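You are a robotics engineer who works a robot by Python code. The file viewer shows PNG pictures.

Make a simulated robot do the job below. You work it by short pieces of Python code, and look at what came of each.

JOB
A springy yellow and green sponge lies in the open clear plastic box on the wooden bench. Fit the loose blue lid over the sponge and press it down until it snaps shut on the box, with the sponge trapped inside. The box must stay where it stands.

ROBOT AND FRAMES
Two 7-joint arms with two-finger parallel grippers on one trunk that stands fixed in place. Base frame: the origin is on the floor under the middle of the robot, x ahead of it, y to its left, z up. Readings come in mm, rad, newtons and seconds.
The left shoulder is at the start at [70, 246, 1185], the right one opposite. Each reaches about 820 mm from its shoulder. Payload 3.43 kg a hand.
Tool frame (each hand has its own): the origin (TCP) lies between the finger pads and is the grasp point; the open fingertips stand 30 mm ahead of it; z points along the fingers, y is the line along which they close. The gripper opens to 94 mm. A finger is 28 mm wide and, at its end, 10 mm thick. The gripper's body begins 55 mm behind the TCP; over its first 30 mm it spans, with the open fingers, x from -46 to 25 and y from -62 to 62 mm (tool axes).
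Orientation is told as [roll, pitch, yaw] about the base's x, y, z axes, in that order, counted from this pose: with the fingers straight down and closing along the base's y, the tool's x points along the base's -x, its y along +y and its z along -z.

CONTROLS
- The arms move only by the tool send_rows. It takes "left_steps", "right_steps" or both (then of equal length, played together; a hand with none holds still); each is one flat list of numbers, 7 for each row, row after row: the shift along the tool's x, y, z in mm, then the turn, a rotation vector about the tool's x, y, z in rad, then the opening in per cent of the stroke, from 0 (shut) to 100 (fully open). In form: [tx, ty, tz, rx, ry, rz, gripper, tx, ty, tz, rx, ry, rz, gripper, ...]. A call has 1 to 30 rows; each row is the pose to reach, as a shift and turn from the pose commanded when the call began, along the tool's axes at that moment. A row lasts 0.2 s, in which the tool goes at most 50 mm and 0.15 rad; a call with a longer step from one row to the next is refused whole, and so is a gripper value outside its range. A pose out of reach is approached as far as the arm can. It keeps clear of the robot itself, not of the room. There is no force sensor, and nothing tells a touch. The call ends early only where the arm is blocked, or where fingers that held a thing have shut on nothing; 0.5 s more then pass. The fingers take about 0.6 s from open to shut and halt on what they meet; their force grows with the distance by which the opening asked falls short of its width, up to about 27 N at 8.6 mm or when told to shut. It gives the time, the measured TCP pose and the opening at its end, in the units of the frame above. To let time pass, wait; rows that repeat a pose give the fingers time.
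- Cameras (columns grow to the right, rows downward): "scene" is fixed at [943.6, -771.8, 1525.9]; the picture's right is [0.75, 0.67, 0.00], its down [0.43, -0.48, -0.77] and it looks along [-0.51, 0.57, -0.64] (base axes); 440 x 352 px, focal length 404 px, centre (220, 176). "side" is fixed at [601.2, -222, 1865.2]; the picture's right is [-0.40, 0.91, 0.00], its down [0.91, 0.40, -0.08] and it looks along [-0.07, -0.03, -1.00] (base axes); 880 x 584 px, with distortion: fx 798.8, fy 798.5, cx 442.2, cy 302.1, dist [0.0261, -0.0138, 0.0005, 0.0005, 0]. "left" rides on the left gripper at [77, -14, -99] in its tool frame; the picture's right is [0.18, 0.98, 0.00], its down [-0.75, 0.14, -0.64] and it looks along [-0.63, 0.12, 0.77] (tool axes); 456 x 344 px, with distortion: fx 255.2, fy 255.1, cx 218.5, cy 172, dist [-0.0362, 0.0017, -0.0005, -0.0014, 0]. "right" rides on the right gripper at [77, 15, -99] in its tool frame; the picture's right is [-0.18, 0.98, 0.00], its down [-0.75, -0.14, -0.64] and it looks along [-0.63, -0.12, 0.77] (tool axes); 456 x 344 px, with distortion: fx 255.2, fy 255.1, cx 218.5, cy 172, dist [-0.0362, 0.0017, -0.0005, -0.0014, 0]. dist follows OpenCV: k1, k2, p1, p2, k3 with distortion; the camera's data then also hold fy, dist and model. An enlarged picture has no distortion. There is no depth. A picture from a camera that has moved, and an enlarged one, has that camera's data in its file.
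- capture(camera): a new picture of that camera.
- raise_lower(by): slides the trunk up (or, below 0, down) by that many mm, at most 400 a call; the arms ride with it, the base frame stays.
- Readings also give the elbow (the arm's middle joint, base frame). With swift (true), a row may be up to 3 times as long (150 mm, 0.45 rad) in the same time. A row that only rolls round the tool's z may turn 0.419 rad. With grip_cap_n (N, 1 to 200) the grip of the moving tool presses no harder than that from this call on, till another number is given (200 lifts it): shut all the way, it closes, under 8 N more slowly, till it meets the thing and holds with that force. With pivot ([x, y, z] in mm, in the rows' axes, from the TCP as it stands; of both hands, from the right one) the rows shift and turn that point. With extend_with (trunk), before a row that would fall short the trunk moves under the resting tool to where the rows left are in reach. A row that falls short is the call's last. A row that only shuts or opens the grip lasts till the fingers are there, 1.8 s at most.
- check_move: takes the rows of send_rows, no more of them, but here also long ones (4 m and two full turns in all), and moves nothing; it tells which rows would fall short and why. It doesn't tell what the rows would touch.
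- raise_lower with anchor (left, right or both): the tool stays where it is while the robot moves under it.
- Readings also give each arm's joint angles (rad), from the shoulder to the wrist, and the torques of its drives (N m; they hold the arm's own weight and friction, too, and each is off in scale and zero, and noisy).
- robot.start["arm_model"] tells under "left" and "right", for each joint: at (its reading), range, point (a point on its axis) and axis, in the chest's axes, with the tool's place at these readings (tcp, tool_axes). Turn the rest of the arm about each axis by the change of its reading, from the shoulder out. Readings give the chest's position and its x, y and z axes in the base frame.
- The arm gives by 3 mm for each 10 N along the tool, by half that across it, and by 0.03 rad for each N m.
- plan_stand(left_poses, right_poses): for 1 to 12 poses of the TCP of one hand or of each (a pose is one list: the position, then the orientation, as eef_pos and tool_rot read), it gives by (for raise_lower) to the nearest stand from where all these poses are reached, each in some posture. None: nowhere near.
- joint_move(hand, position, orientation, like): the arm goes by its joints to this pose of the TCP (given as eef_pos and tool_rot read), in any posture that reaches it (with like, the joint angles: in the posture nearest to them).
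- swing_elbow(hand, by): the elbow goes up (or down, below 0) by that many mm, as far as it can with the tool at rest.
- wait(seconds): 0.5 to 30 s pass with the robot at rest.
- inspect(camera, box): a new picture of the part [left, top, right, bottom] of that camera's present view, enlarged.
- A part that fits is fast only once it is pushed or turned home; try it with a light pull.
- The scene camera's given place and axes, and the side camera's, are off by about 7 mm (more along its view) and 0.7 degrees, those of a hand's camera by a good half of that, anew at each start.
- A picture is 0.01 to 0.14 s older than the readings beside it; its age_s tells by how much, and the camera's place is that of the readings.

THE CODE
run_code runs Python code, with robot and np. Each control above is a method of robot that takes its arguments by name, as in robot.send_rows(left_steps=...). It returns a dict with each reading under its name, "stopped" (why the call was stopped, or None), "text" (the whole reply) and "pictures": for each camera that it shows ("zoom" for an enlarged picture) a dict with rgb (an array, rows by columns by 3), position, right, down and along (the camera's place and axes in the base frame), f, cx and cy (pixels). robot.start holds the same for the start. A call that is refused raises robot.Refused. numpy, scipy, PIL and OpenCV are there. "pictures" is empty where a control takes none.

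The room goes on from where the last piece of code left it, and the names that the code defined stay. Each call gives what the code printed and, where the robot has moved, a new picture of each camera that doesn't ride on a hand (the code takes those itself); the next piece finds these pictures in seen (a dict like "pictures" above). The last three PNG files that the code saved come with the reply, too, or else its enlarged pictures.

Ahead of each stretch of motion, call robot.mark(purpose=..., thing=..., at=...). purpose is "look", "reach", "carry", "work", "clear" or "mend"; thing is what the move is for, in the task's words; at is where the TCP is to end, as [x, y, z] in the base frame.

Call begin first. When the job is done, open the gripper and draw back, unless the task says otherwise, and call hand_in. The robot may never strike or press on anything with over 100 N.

Request:
begin()

```text
The code runs in /workdir/runs/start0.
time: 0.0
left_eef_pos: [556.2, -0.9, 1214.1]
left_tool_rot: [0.0, 0.0, 0.0]
left_gripper_width: 93.8
left_joint angles: [2.37, -0.112, 0.773, 0.899, 0.178, -1.923, 1.283]
left_joint torques: [15.06, 5.68, 2.04, -8.05, 0.03, -0.09, -0.07]
left_elbow: [284.4, 192.5, 1374.4]
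right_eef_pos: [388.1, -440.8, 1203.2]
right_tool_rot: [-0.002, 0.002, 0.003]
right_gripper_width: 94.0
right_joint angles: [2.871, -0.25, -0.801, 1.838, 0.833, -1.555, -0.41]
right_joint torques: [9.7, -1.65, -1.56, -6.05, 0.0, 0.04, -0.02]
right_elbow: [166.7, -195.2, 1454.5]
trunk travel left (down, up): [-765.0, 75.0]
chest position: [-0.0, 0.6, 1185.3]
chest axes: [[1.0, 0.0004, -0.0001], [-0.0004, 1.0, 0.0001], [0.0001, -0.0001, 1.0]]
at 0 s; pictures: scene, side
```

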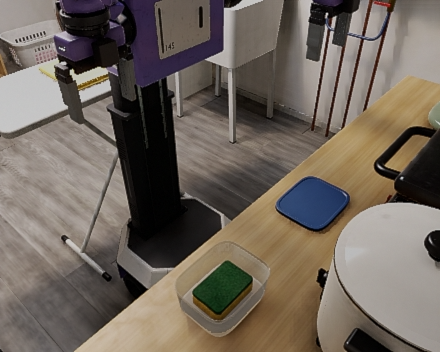

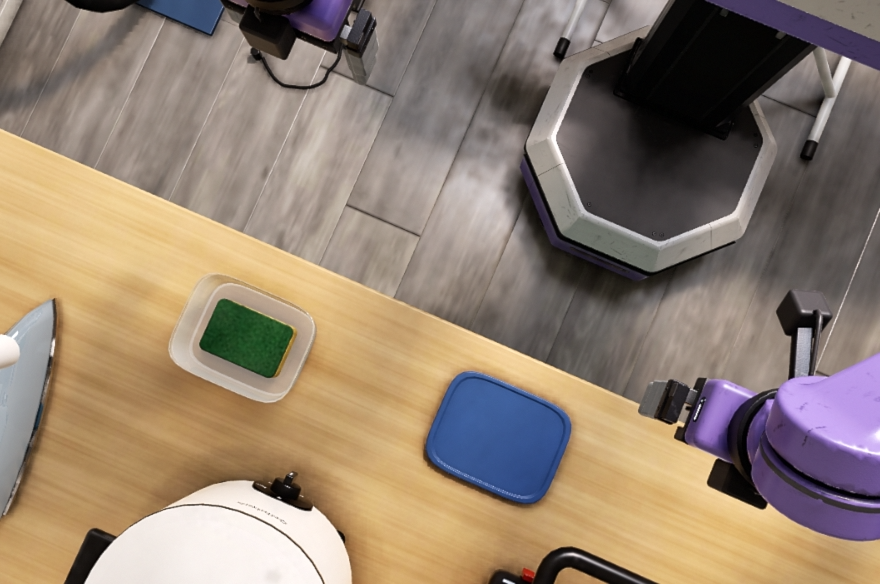

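```python
import cv2, json
from PIL import Image
S=robot.start
print(S.keys())
print(S['text'])
print(S['arm_model'])
for k,p in S['pictures'].items():
    print(k,{a:b for a,b in p.items() if a!='rgb'})
z={}
z['side_box']=robot.inspect(camera='side',box=[160,260,330,415])
z['side_lid']=robot.inspect(camera='side',box=[410,360,590,515])
z['scene_box']=robot.inspect(camera='scene',box=[165,235,280,345])
z['scene_lid']=robot.inspect(camera='scene',box=[265,165,360,240])
for k,v in z.items():
    p=v['pictures']['zoom']; print(k,p['rgb'].shape,{a:b for a,b in p.items() if a!='rgb'})
    Image.fromarray(p['rgb']).save(k+'.png')
```

```text
dict_keys(['stopped', 'text', 'time', 'left_eef_pos', 'left_tool_rot', 'left_gripper_width', 'left_joint angles', 'left_joint torques', 'left_elbow', 'right_eef_pos', 'right_tool_rot', 'right_gripper_width', 'right_joint angles', 'right_joint torques', 'right_elbow', 'trunk travel left (down, up)', 'chest position', 'chest axes', 'pictures', 'arm_model'])
time: 0.0
left_eef_pos: [556.2, -0.9, 1214.1]
left_tool_rot: [0.0, 0.0, 0.0]
left_gripper_width: 93.8
left_joint angles: [2.37, -0.112, 0.773, 0.899, 0.178, -1.923, 1.283]
left_joint torques: [15.06, 5.68, 2.04, -8.05, 0.03, -0.09, -0.07]
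left_elbow: [284.4, 192.5, 1374.4]
right_eef_pos: [388.1, -440.8, 1203.2]
right_tool_rot: [-0.002, 0.002, 0.003]
right_gripper_width: 94.0
right_joint angles: [2.871, -0.25, -0.801, 1.838, 0.833, -1.555, -0.41]
right_joint torques: [9.7, -1.65, -1.56, -6.05, 0.0, 0.04, -0.02]
right_elbow: [166.7, -195.2, 1454.5]
trunk travel left (down, up): [-765.0, 75.0]
chest position: [-0.0, 0.6, 1185.3]
chest axes: [[1.0, 0.0004, -0.0001], [-0.0004, 1.0, 0.0001], [0.0001, -0.0001, 1.0]]
{'left': {'at': [2.37068, -0.11205, 0.77388, 0.89867, 0.17802, -1.9237, 1.28212], 'range': [[-1.15192, 2.96706], [-0.40143, 2.56563], [-2.56563, 2.56563], [0.03491, 2.51327], [-2.86234, 2.86234], [-2.86234, 2.86234], [-3.00197, 3.00197]], 'point': [[69.8, 177.2, 0.1], [69.8, 246.4, 0.1], [130.0, 236.7, 62.0], [283.9, 193.4, 190.0], [376.0, 138.1, 217.9], [555.7, -1.4, 220.2], [555.8, -1.4, 165.2]], 'axis': [[0.0, -1.0, 0.0001], [-0.7174, 0.0001, 0.6967], [-0.6923, 0.1118, -0.7129], [0.5571, 0.7107, -0.4296], [-0.7899, 0.6131, -0.0102], [-0.8306, -0.2461, 0.4995], [-0.001, 0.0005, 1.0]], 'slides': [False, False, False, False, False, False, False], 'tcp': [555.9, -1.5, 30.2], 'tool_axes': [[-1.0, 0.0002, -0.001], [0.0002, 1.0, -0.0005], [0.001, -0.0005, -1.0]]}, 'right': {'at': [2.87176, -0.24958, -0.80076, 1.83853, 0.83322, -1.55474, -0.41085], 'range': [[-1.15192, 2.96706], [-0.40143, 2.56563], [-2.56563, 2.56563], [0.03491, 2.51327], [-2.86234, 2.86234], [-2.86234, 2.86234], [-3.00197, 3.00197]], 'point': [[69.8, -176.9, 0.1], [69.8, -246.1, 0.1], [92.3, -224.7, 81.2], [165.9, -195.2, 270.1], [245.7, -272.4, 268.8], [387.7, -439.9, 209.4], [387.7, -440.0, 154.4]], 'axis': [[0.0, -1.0, 0.0001], [0.9639, 0.0, -0.2664], [0.2581, 0.2471, 0.934], [0.6461, 0.6746, -0.357], [0.6244, -0.7362, -0.261], [-0.3452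, -0.7958, -0.4975], [-0.0014, -0.0028, -1.0]], 'slides': [False, False, False, False, False, False, False], 'tcp': [387.5, -440.4, 19.4], 'tool_axes': [[-1.0, -0.0017, 0.0014], [-0.0017, 1.0, -0.0028], [-0.0014, -0.0028, -1.0]]}}
scene {'position': array([ 943.6, -771.8, 1525.9]), 'right': array([0.7461, 0.6658, 0.    ]), 'down': array([ 0.4263, -0.4777, -0.7681]), 'along': array([-0.5114,  0.5731, -0.6403]), 'f': 404.3, 'cx': 220.0, 'cy': 176.0, 'age_s': 0.093}
right {'position': array([ 311.7, -425.8, 1302.5]), 'right': array([ 0.1815,  0.9834, -0.0045]), 'down': array([ 0.7558, -0.1365,  0.6405]), 'along': array([ 0.6292, -0.1196, -0.768 ]), 'f': 255.2, 'cx': 218.5, 'cy': 172.0, 'fy': 255.1, 'dist': array([-0.0362,  0.0017, -0.0005, -0.0014,  0.    ]), 'model': 'radial', 'age_s': 0.089}
left {'position': array([ 479. ,  -16.7, 1317.1]), 'right': array([-0.1832,  0.9831, -0.0013]), 'down': array([0.7529, 0.1412, 0.6428]), 'along': array([ 0.6321,  0.1167, -0.7661]), 'f': 255.2, 'cx': 218.5, 'cy': 172.0, 'fy': 255.1, 'dist': array([-0.0362,  0.0017, -0.0005, -0.0014,  0.    ]), 'model': 'radial', 'age_s': 0.098}
side {'position': array([ 601.2, -222. , 1865.2]), 'right': array([-0.4042,  0.9147,  0.    ]), 'down': array([ 0.9121,  0.4031, -0.0753]), 'along': array([-0.0689, -0.0304, -0.9972]), 'f': 798.8, 'cx': 442.2, 'cy': 302.1, 'fy': 798.5, 'dist': array([ 0.0261, -0.0138,  0.0005,  0.0005,  0.    ]), 'model': 'radial', 'age_s': 0.091}
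side_box (580, 880, 3) {'position': array([ 601.2, -222. , 1865.2]), 'right': array([-0.4042,  0.9147,  0.    ]), 'down': array([ 0.9121,  0.4031, -0.0753]), 'along': array([-0.0689, -0.0304, -0.9972]), 'f': 2992.1, 'cx': 1177.0, 'cy': 157.6, 'age_s': 0.091}
side_lid (580, 880, 3) {'position': array([ 601.2, -222. , 1865.2]), 'right': array([-0.4042,  0.9147,  0.    ]), 'down': array([ 0.9121,  0.4031, -0.0753]), 'along': array([-0.0689, -0.0304, -0.9972]), 'f': 2996.9, 'cx': 223.5, 'cy': -217.0, 'age_s': 0.091}
scene_box (352, 440, 3) {'position': array([ 943.6, -771.8, 1525.9]), 'right': array([0.7461, 0.6658, 0.    ]), 'down': array([ 0.4263, -0.4777, -0.7681]), 'along': array([-0.5114,  0.5731, -0.6403]), 'f': 1293.6, 'cx': 212.0, 'cy': -188.8, 'age_s': 0.093}
scene_lid (352, 440, 3) {'position': array([ 943.6, -771.8, 1525.9]), 'right': array([0.7461, 0.6658, 0.    ]), 'down': array([ 0.4263, -0.4777, -0.7681]), 'along': array([-0.5114,  0.5731, -0.6403]), 'f': 1872.3, 'cx': -208.4, 'cy': 53.3, 'age_s': 0.093}
at 0 s; pictures: side_lid.png, scene_box.png, scene_lid.png
```

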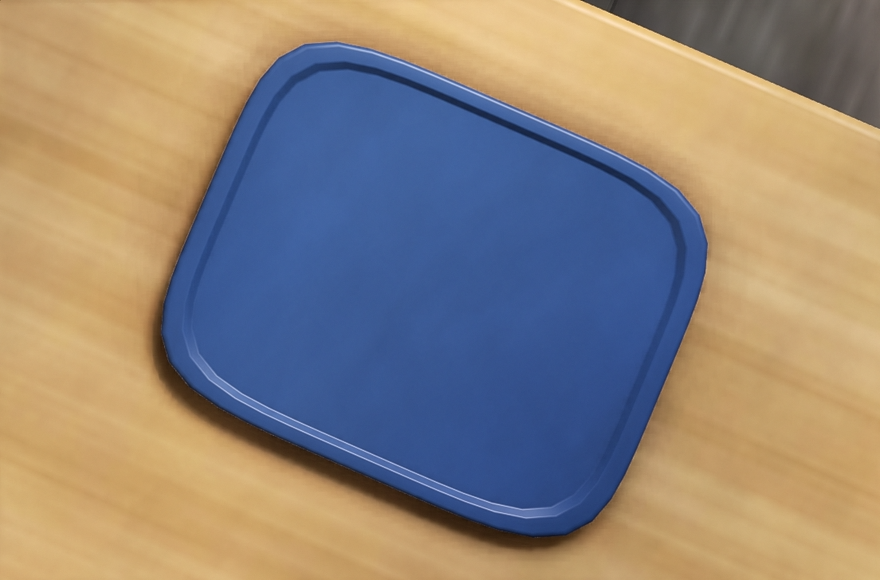

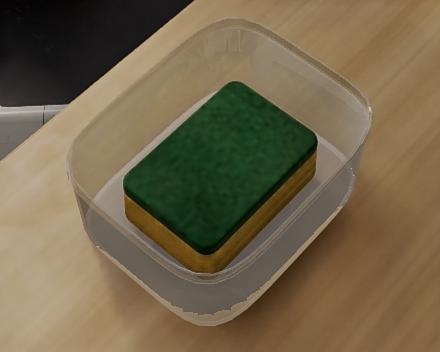

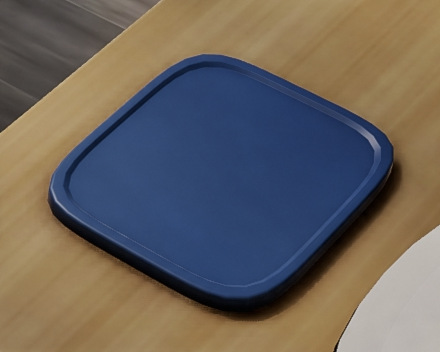

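```python
def save(p,name,s=1):
    im=Image.fromarray(p['rgb'])
    if s!=1: im=im.resize((int(im.width*s),int(im.height*s)),Image.BICUBIC)
    im.save(name)
save(z['side_box']['pictures']['zoom'],'a.png')
save(S['pictures']['left'],'b.png',2)
save(S['pictures']['right'],'c.png',2)
```

```text
at 0 s; pictures: a.png, b.png, c.png
```

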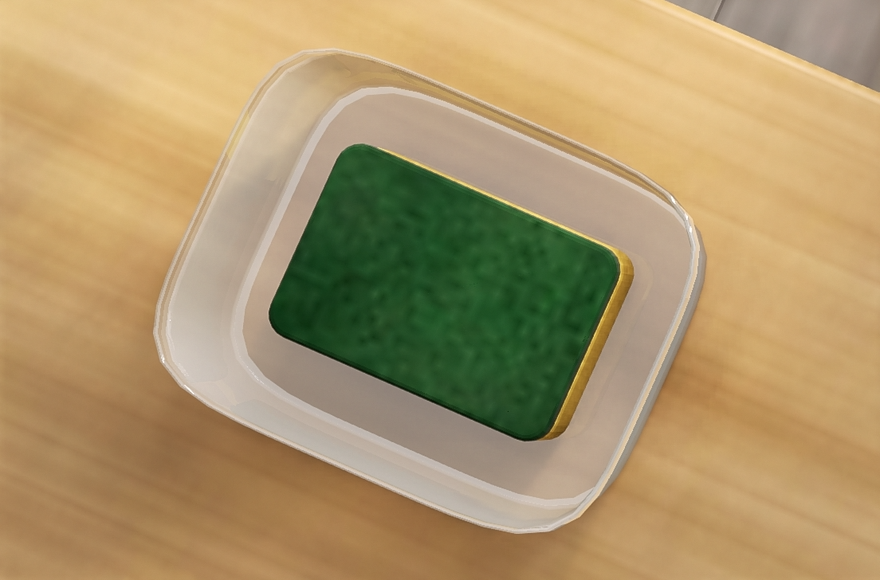

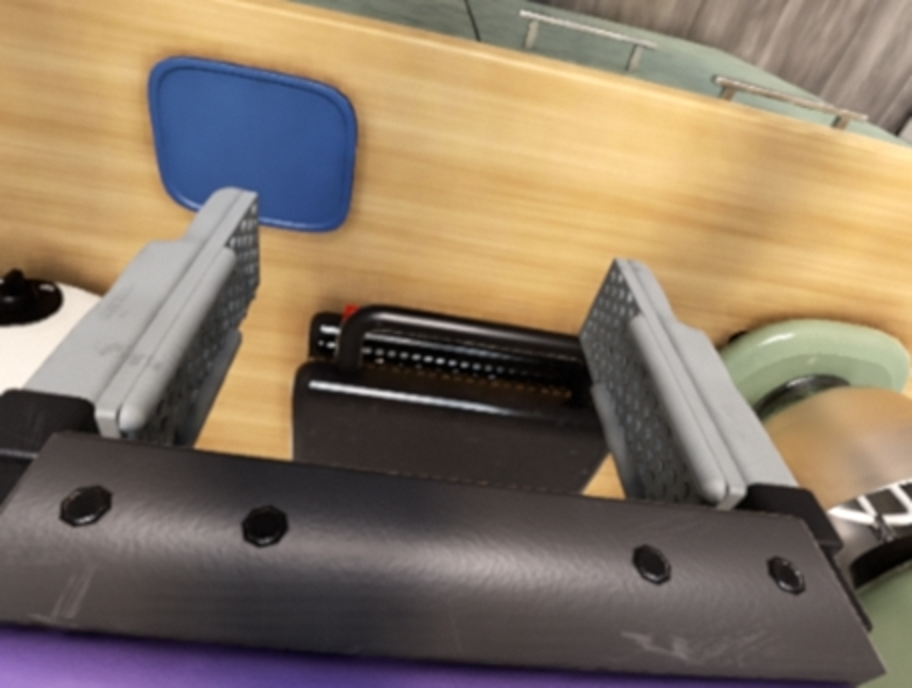

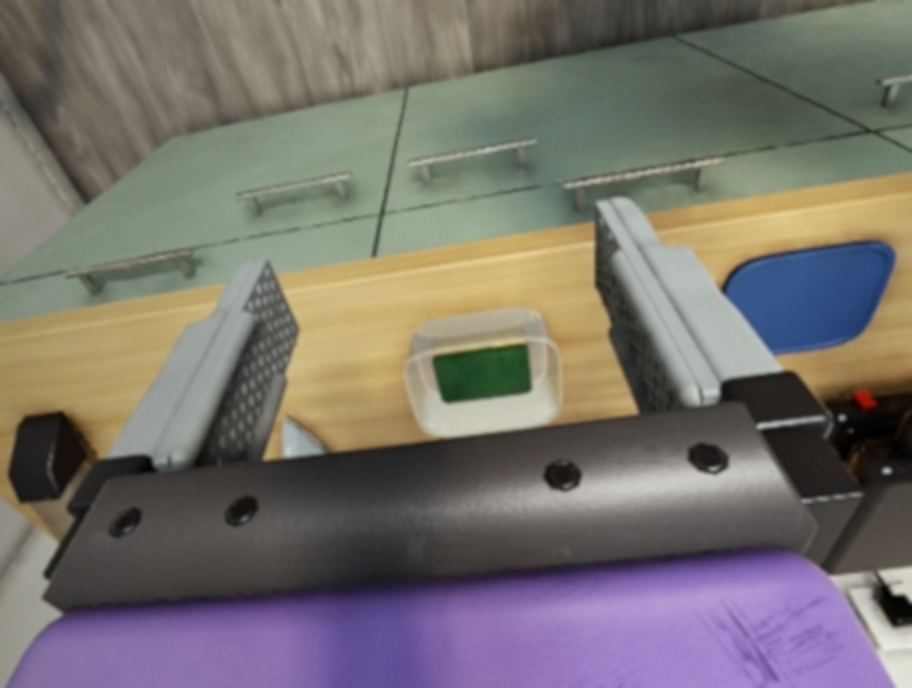

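```python
def zoom(cam,box,name=None,s=1):
    p=robot.inspect(camera=cam,box=box)['pictures']['zoom']
    if name: save(p,name,s)
    return p
Z={k:v['pictures']['zoom'] for k,v in z.items()}
Z['left_lid']=zoom('left',[60,20,195,122],'a.png',2)
Z['right_box']=zoom('right',[190,145,295,225],'b.png',2)
Z['right_lid']=zoom('right',[350,105,456,185],'c.png',2)
def ray(p,u,v):
    if 'dist' in p and p.get('dist') is not None:
        K=np.array([[p['f'],0,p['cx']],[0,p.get('fy',p['f']),p['cy']],[0,0,1]])
        x,y=cv2.undistortPoints(np.array([[[u,v]]],float),K,np.array(p['dist']))[0,0]
    else:
        x,y=(u-p['cx'])/p['f'],(v-p['cy'])/p['f']
    d=x*p['right']+y*p['down']+p['along']
    return np.array(p['position']),d/np.linalg.norm(d)
def onz(p,u,v,zz):
    o,d=ray(p,u,v); return o+d*(zz-o[2])/d[2]
def tri(*obs):
    A=np.zeros((3,3));b=np.zeros(3);R=[]
    for p,u,v in obs:
        o,d=ray(p,u,v);M=np.eye(3)-np.outer(d,d);A+=M;b+=M@o;R.append((o,M))
    X=np.linalg.solve(A,b)
    return X,[round(float(np.linalg.norm(M@(X-o))),1) for o,M in R]
def proj(p,X):
    X=np.atleast_2d(X)-p['position']
    x=X@p['right']/(X@p['along']);y=X@p['down']/(X@p['along'])
    if p.get('dist') is not None:
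        k1,k2,p1,p2,k3=p['dist'];r2=x*x+y*y;k=1+k1*r2+k2*r2**2
        x,y=x*k+2*p1*x*y+p2*(r2+2*x*x),y*k+p1*(r2+2*y*y)+2*p2*x*y
    return np.c_[p['f']*x+p['cx'],p.get('fy',p['f'])*y+p['cy']]
np.set_printoptions(precision=2,suppress=True,linewidth=160)
print('lid c',tri((Z['side_lid'],434,289),(Z['scene_lid'],222,172)))
print('sponge c',tri((Z['side_box'],444,292),(Z['scene_box'],221,162)))
print('rim c',tri((Z['side_box'],427,290),(Z['scene_box'],220,143)))
```

```text
lid c (array([ 654.51, -124.13,  885.75]), [1.9, 1.9])
sponge c (array([ 665.89, -448.11,  916.38]), [3.3, 3.3])
rim c (array([ 666.03, -448.96,  934.8 ]), [3.5, 3.5])
at 0 s; pictures: a.png, b.png, c.png
```

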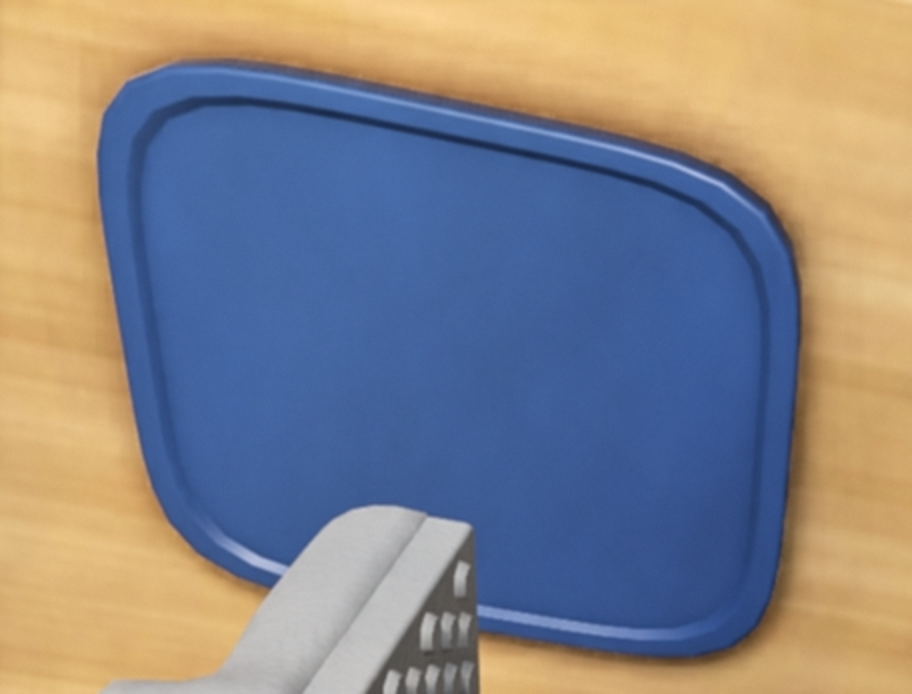

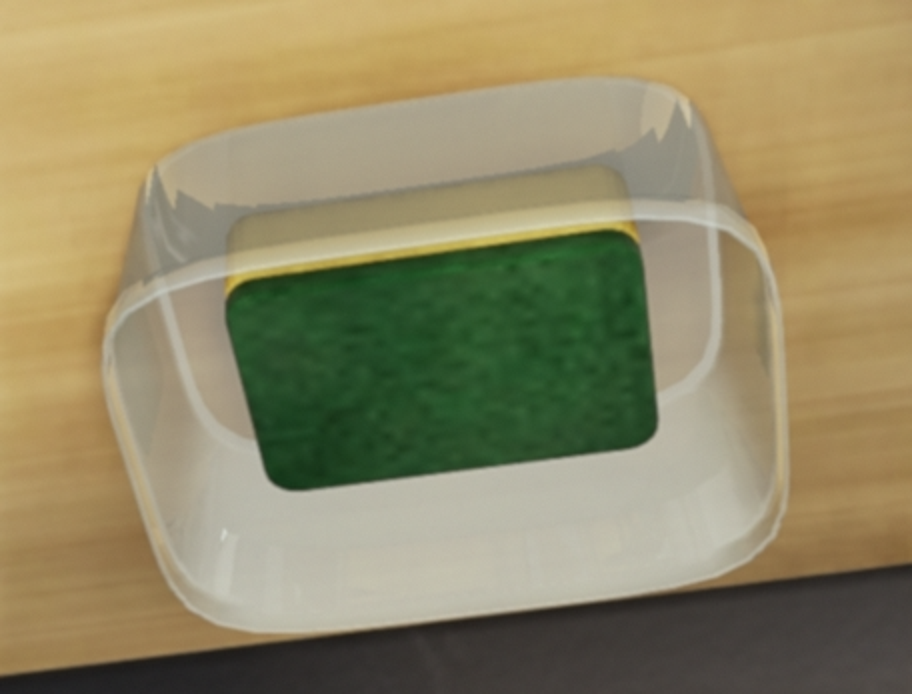

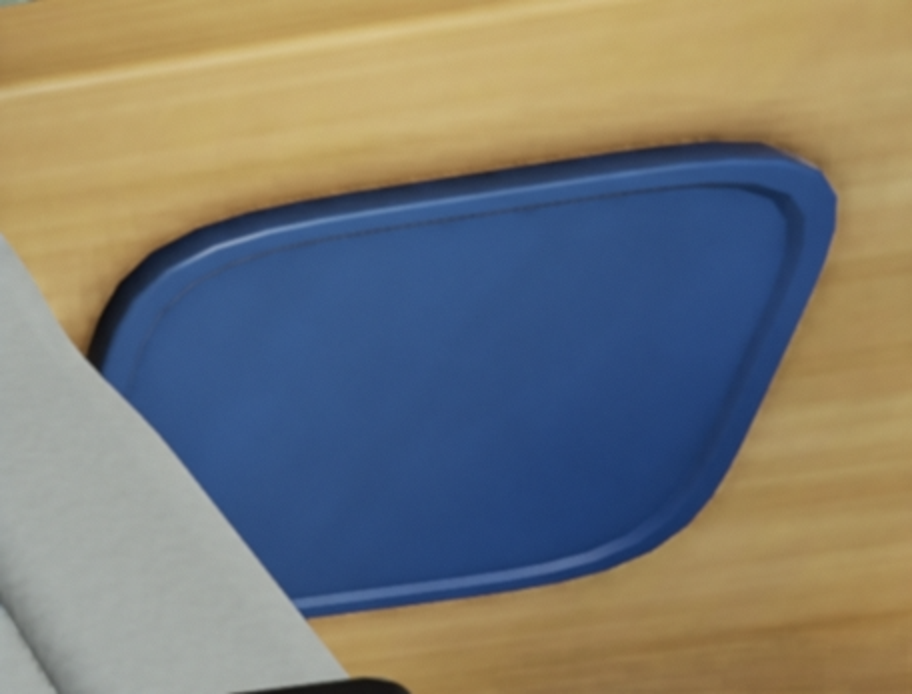

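```python
def ortho(p,zz,x0,x1,y0,y1,s=4,grid=20):
    # rows: x increasing downward, cols: y increasing to right
    xs=np.arange(x0,x1,1/s);ys=np.arange(y0,y1,1/s)
    X,Y=np.meshgrid(xs,ys,indexing='ij')
    uv=proj(p,np.c_[X.ravel(),Y.ravel(),np.full(X.size,zz)]).astype(np.float32)
    im=cv2.remap(p['rgb'],uv[:,0].reshape(X.shape),uv[:,1].reshape(X.shape),cv2.INTER_CUBIC)
    im=np.ascontiguousarray(im)
    if grid:
        ov=im.copy()
        for x in range(int(np.ceil(x0/grid))*grid,int(x1),grid):
            r=int((x-x0)*s);cv2.line(ov,(0,r),(im.shape[1],r),(255,255,255),1);cv2.putText(im,str(x),(0,r),0,0.4,(255,0,0),1);cv2.putText(ov,str(x),(0,r),0,0.4,(255,0,0),1)
        for y in range(int(np.ceil(y0/grid))*grid,int(y1),grid):
            c=int((y-y0)*s);cv2.line(ov,(c,0),(c,im.shape[0]),(255,255,255),1);cv2.putText(im,str(y),(c,12),0,0.4,(255,0,0),1);cv2.putText(ov,str(y),(c,12),0,0.4,(255,0,0),1)
        im=cv2.addWeighted(im,0.7,ov,0.3,0)
    return im
Image.fromarray(ortho(Z['side_lid'],886,560,740,-230,-20)).save('a.png')
Image.fromarray(ortho(Z['side_box'],935,570,750,-550,-340)).save('b.png')
Image.fromarray(ortho(S['pictures']['side'],878,450,1050,-750,200,1,50)).save('c.png')
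```

```text
at 0 s; pictures: a.png, b.png, c.png
```

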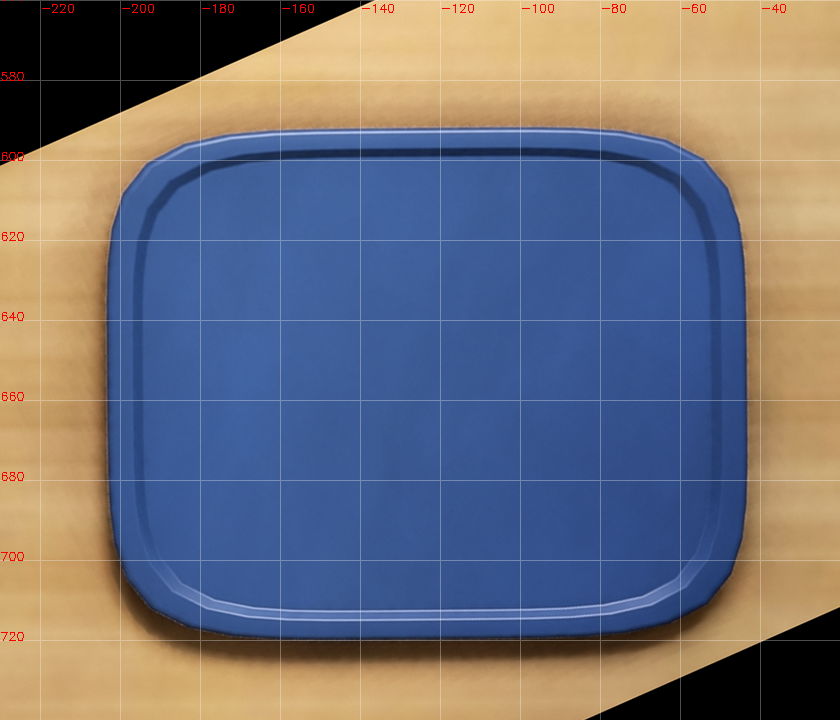

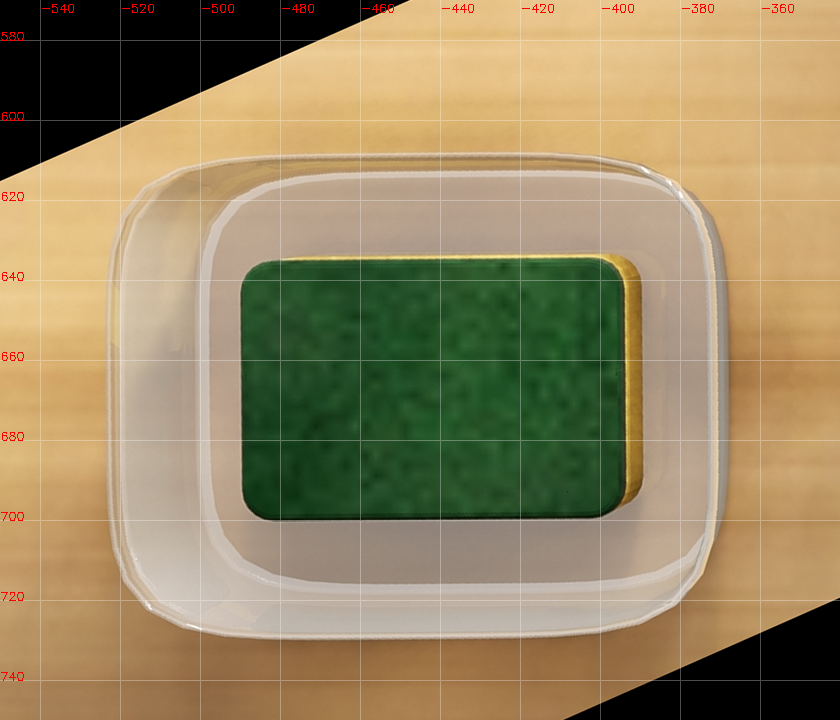

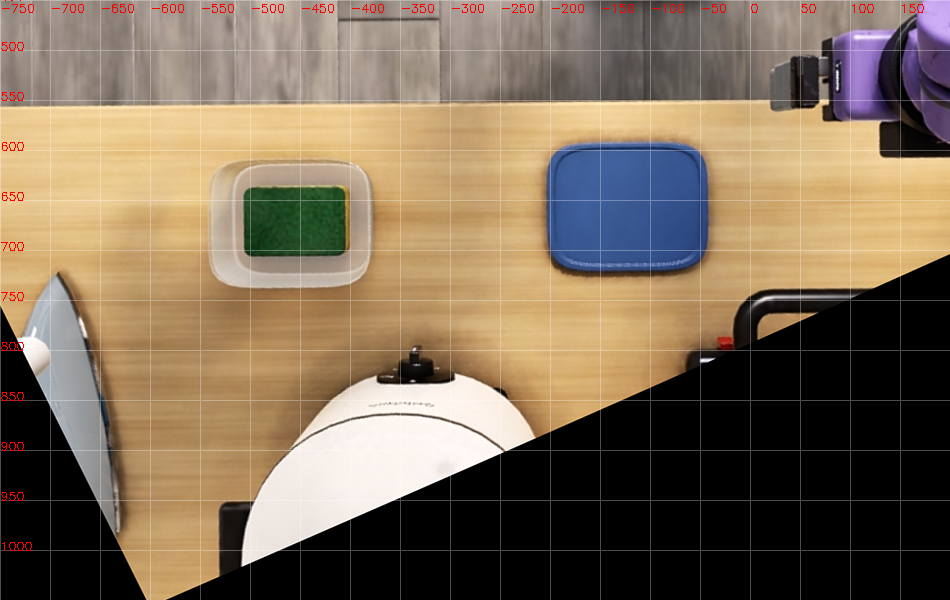

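```python
Z['scene_rf']=zoom('scene',[40,60,115,130])
Z['scene_lf']=zoom('scene',[290,0,370,70])
Z['side_lf']=zoom('side',[620,360,740,450])
Z['side_rf']=zoom('side',[300,0,420,100])
from scipy.spatial.transform import Rotation as Rot
R0=np.diag([-1.,1,-1])
def Rtool(rpy): return Rot.from_euler('xyz',rpy).as_matrix()@R0
def rpy_of(R): return Rot.from_matrix(R@R0.T).as_euler('xyz')
def pose(r,h): return np.array(r[h+'_eef_pos'],float),Rtool(r[h+'_tool_rot'])
def draw_fingers(p,r,h,s=2,im=None):
    if im is None: im=cv2.resize(p['rgb'],None,fx=s,fy=s,interpolation=cv2.INTER_CUBIC)
    P,R=pose(r,h);w=r[h+'_gripper_width']/2
    for sg in(-1,1):
        for loop in ([[-14,w,-20],[-14,w,30],[14,w,30],[14,w,-20]],[[-14,w,30],[-14,w+10,30],[14,w+10,30],[14,w,30]]):
            X=P+(np.array(loop)*[1,sg,1])@R.T
            cv2.polylines(im,[np.round((proj(p,X))*s).astype(np.int32)],True,(255,0,0),1)
    return im
g=lambda im:(255*(im/255.)**0.6).astype(np.uint8)
Image.fromarray(g(np.hstack([draw_fingers(Z['scene_rf'],S,'right'),draw_fingers(Z['scene_lf'],S,'left')]))).save('a.png')
Image.fromarray(np.hstack([draw_fingers(Z['side_rf'],S,'right',1),draw_fingers(Z['side_lf'],S,'left',1)])).save('b.png')
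Image.fromarray(np.hstack([draw_fingers(S['pictures']['right'],S,'right'),draw_fingers(S['pictures']['left'],S,'left')])).save('c.png')
for h in('left','right'):
    P,R=pose(S,h);p=S['pictures'][h]
    print(h,R.T@(p['position']-P),R.T@p['right'],R.T@p['down'],R.T@p['along'])
```

```text
left [  77.2  -15.8 -103. ] [0.18 0.98 0.  ] [-0.75  0.14 -0.64] [-0.63  0.12  0.77]
right [ 76.55  15.03 -99.18] [-0.18  0.98  0.  ] [-0.75 -0.14 -0.64] [-0.63 -0.12  0.77]
at 0 s; pictures: a.png, b.png, c.png
```

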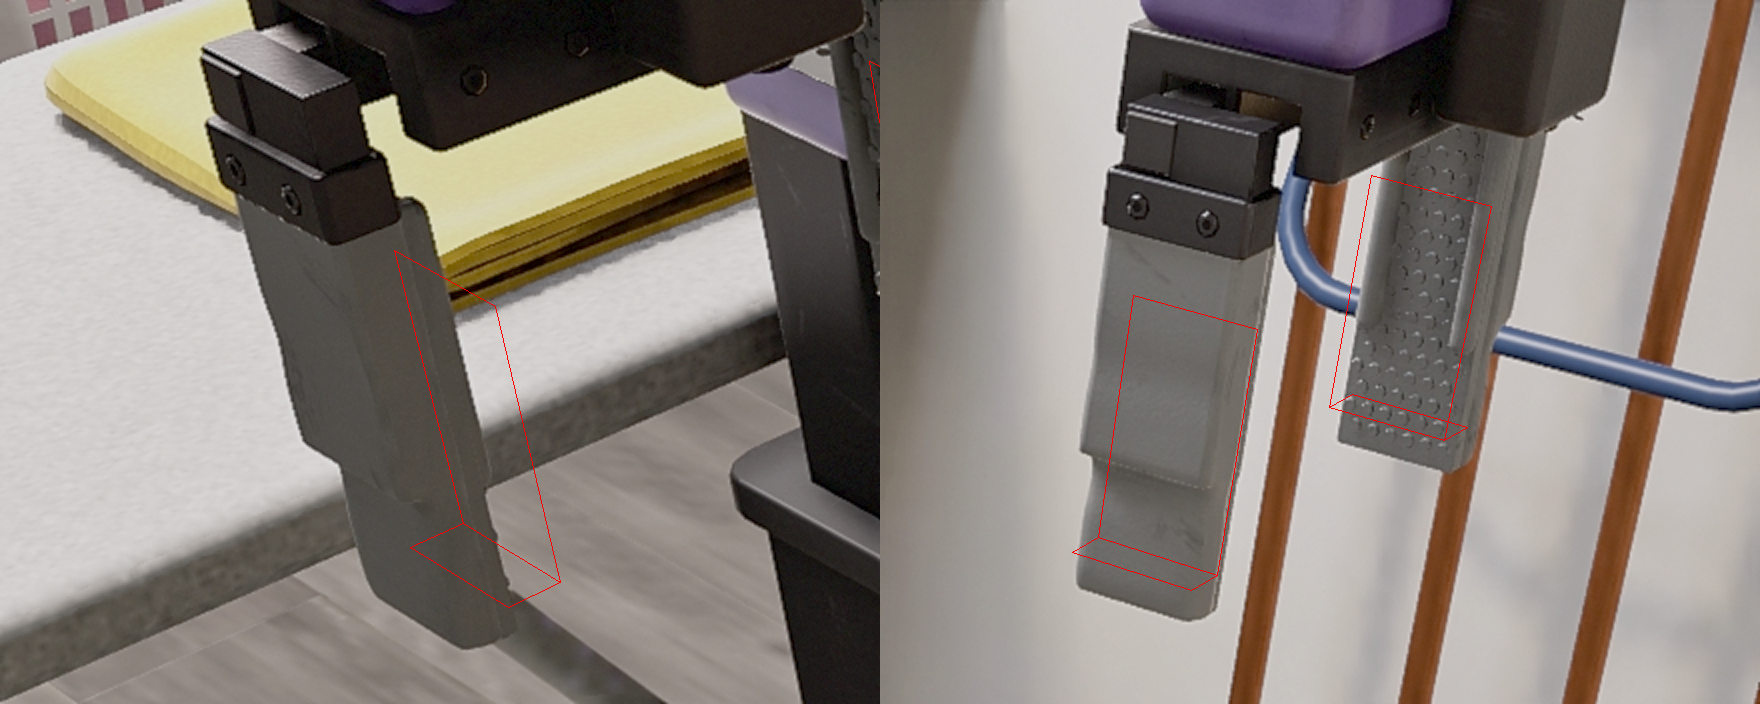

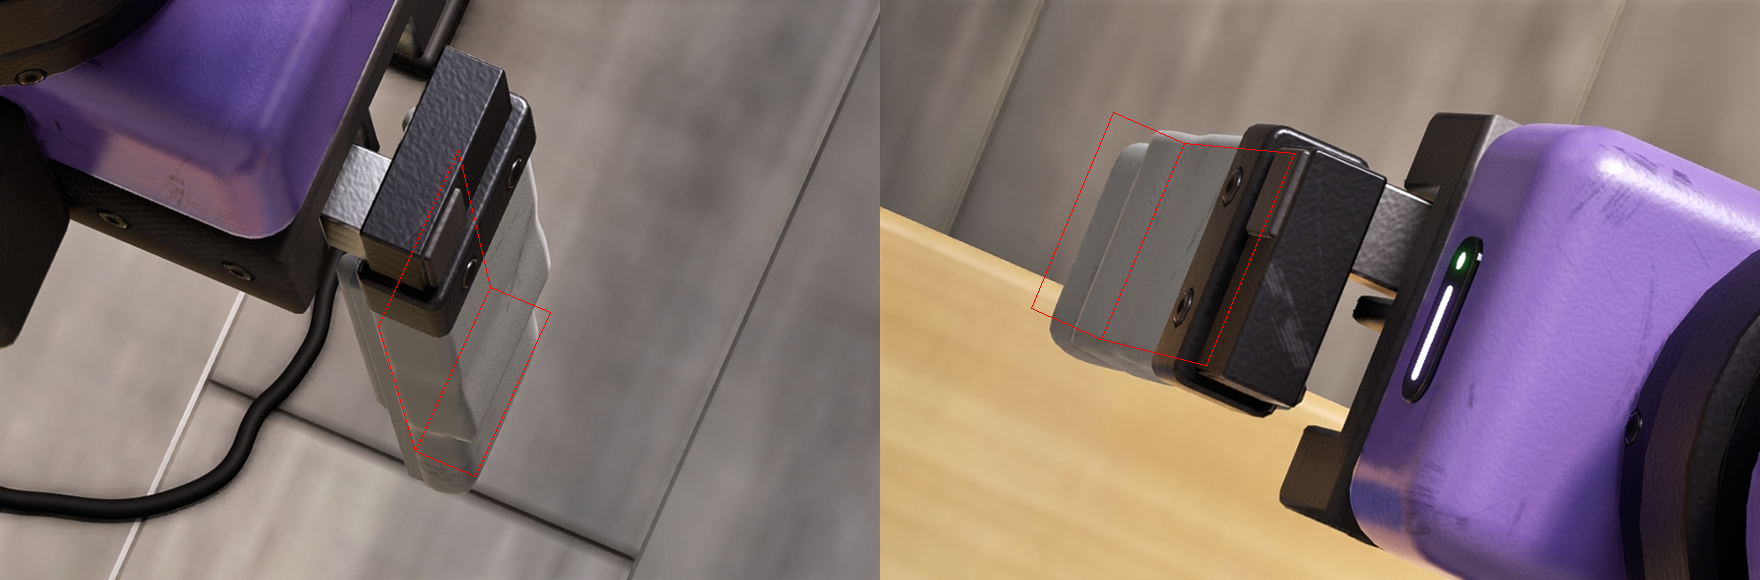

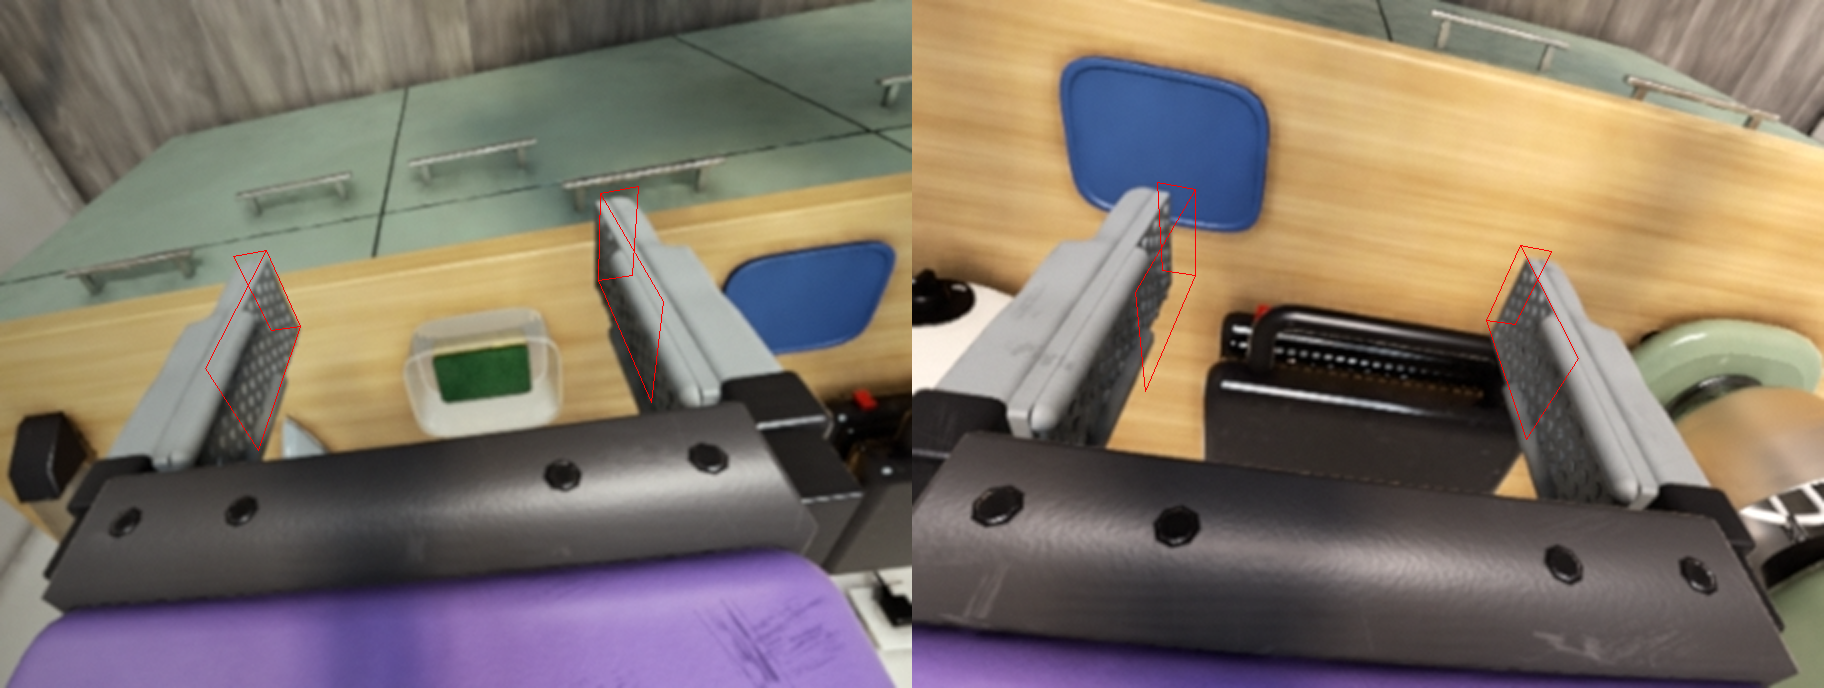

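```python
from scipy.optimize import least_squares
from scipy.spatial import ConvexHull
from scipy import ndimage as ndi
def contour(mask):
    cs,_=cv2.findContours(mask.astype(np.uint8),cv2.RETR_EXTERNAL,cv2.CHAIN_APPROX_NONE)
    return max(cs,key=cv2.contourArea)[:,0,:].astype(float)
def lid_contour(p,step=8):
    im=cv2.GaussianBlur(p['rgb'].astype(np.float32),(0,0),0.8)
    sc=(im[...,2]-im[...,0])/(im.sum(2)+20)
    c=contour(ndi.binary_opening(sc>-0.02,iterations=2)&ndi.binary_dilation(ndi.binary_opening(sc>0.12,iterations=3),iterations=22))
    cs=ndi.gaussian_filter1d(c,4,axis=0,mode='wrap');t=np.roll(cs,-1,0)-np.roll(cs,1,0);n=np.c_[t[:,1],-t[:,0]];n/=np.linalg.norm(n,axis=1)[:,None]+1e-9
    if np.mean(np.sum(n*(cs-cs.mean(0)),1))<0:n=-n
    out=[];ts=np.arange(-5,5.01,.25);H,W=sc.shape
    for q,m in zip(cs[::step],n[::step]):
        e=q+8*m
        if not(3<e[0]<W-3 and 3<e[1]<H-3):continue
        if sc[int(e[1]),int(e[0])]>-0.13:continue
        pts=q+ts[:,None]*m
        v=ndi.map_coordinates(im[...,0],[pts[:,1],pts[:,0]],order=1)
        gr=ndi.gaussian_filter1d(v,3,order=1);out.append(pts[np.argmax(gr)]+0.5)
    return np.array(out)
def sup(a,b,n=5,N=24):
    t=np.arange(N)*2*np.pi/N
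    return np.c_[a*np.sign(np.cos(t))*np.abs(np.cos(t))**(2/n),b*np.sign(np.sin(t))*np.abs(np.sin(t))**(2/n)]
def place(xy,cx,cy,yaw,zz):
    c,s=np.cos(yaw),np.sin(yaw)
    return np.c_[cx+c*xy[:,0]-s*xy[:,1],cy+s*xy[:,0]+c*xy[:,1],np.full(len(xy),zz)]
def hulld(uv,pts):
    E=ConvexHull(uv).equations
    return (pts@E[:,:2].T+E[:,2]).max(1)
LC={k:lid_contour(Z[k]) for k in('side_lid','scene_lid','left_lid','right_lid')}
ims=[]
for k in LC:
    s=880/Z[k]['rgb'].shape[1]
    im=cv2.resize(g(Z[k]['rgb']),None,fx=s,fy=s,interpolation=cv2.INTER_CUBIC)
    for q in LC[k]: cv2.circle(im,tuple(int(v) for v in q*s),1,(255,0,0),-1)
    ims.append(cv2.resize(im,(880,660)))
Image.fromarray(np.vstack([np.hstack(ims[:2]),np.hstack(ims[2:])])).save('a.png')
Z['right_f1']=zoom('right',[90,115,170,185]);Z['right_f2']=zoom('right',[270,88,350,158])
Z['left_f1']=zoom('left',[75,85,155,155]);Z['left_f2']=zoom('left',[270,118,350,188])
Image.fromarray(np.hstack([draw_fingers(Z['right_f1'],S,'right'),draw_fingers(Z['right_f2'],S,'right')])).save('b.png')
Image.fromarray(np.hstack([draw_fingers(Z['left_f1'],S,'left'),draw_fingers(Z['left_f2'],S,'left')])).save('c.png')
```

```text
at 0 s; pictures: a.png, b.png, c.png
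```

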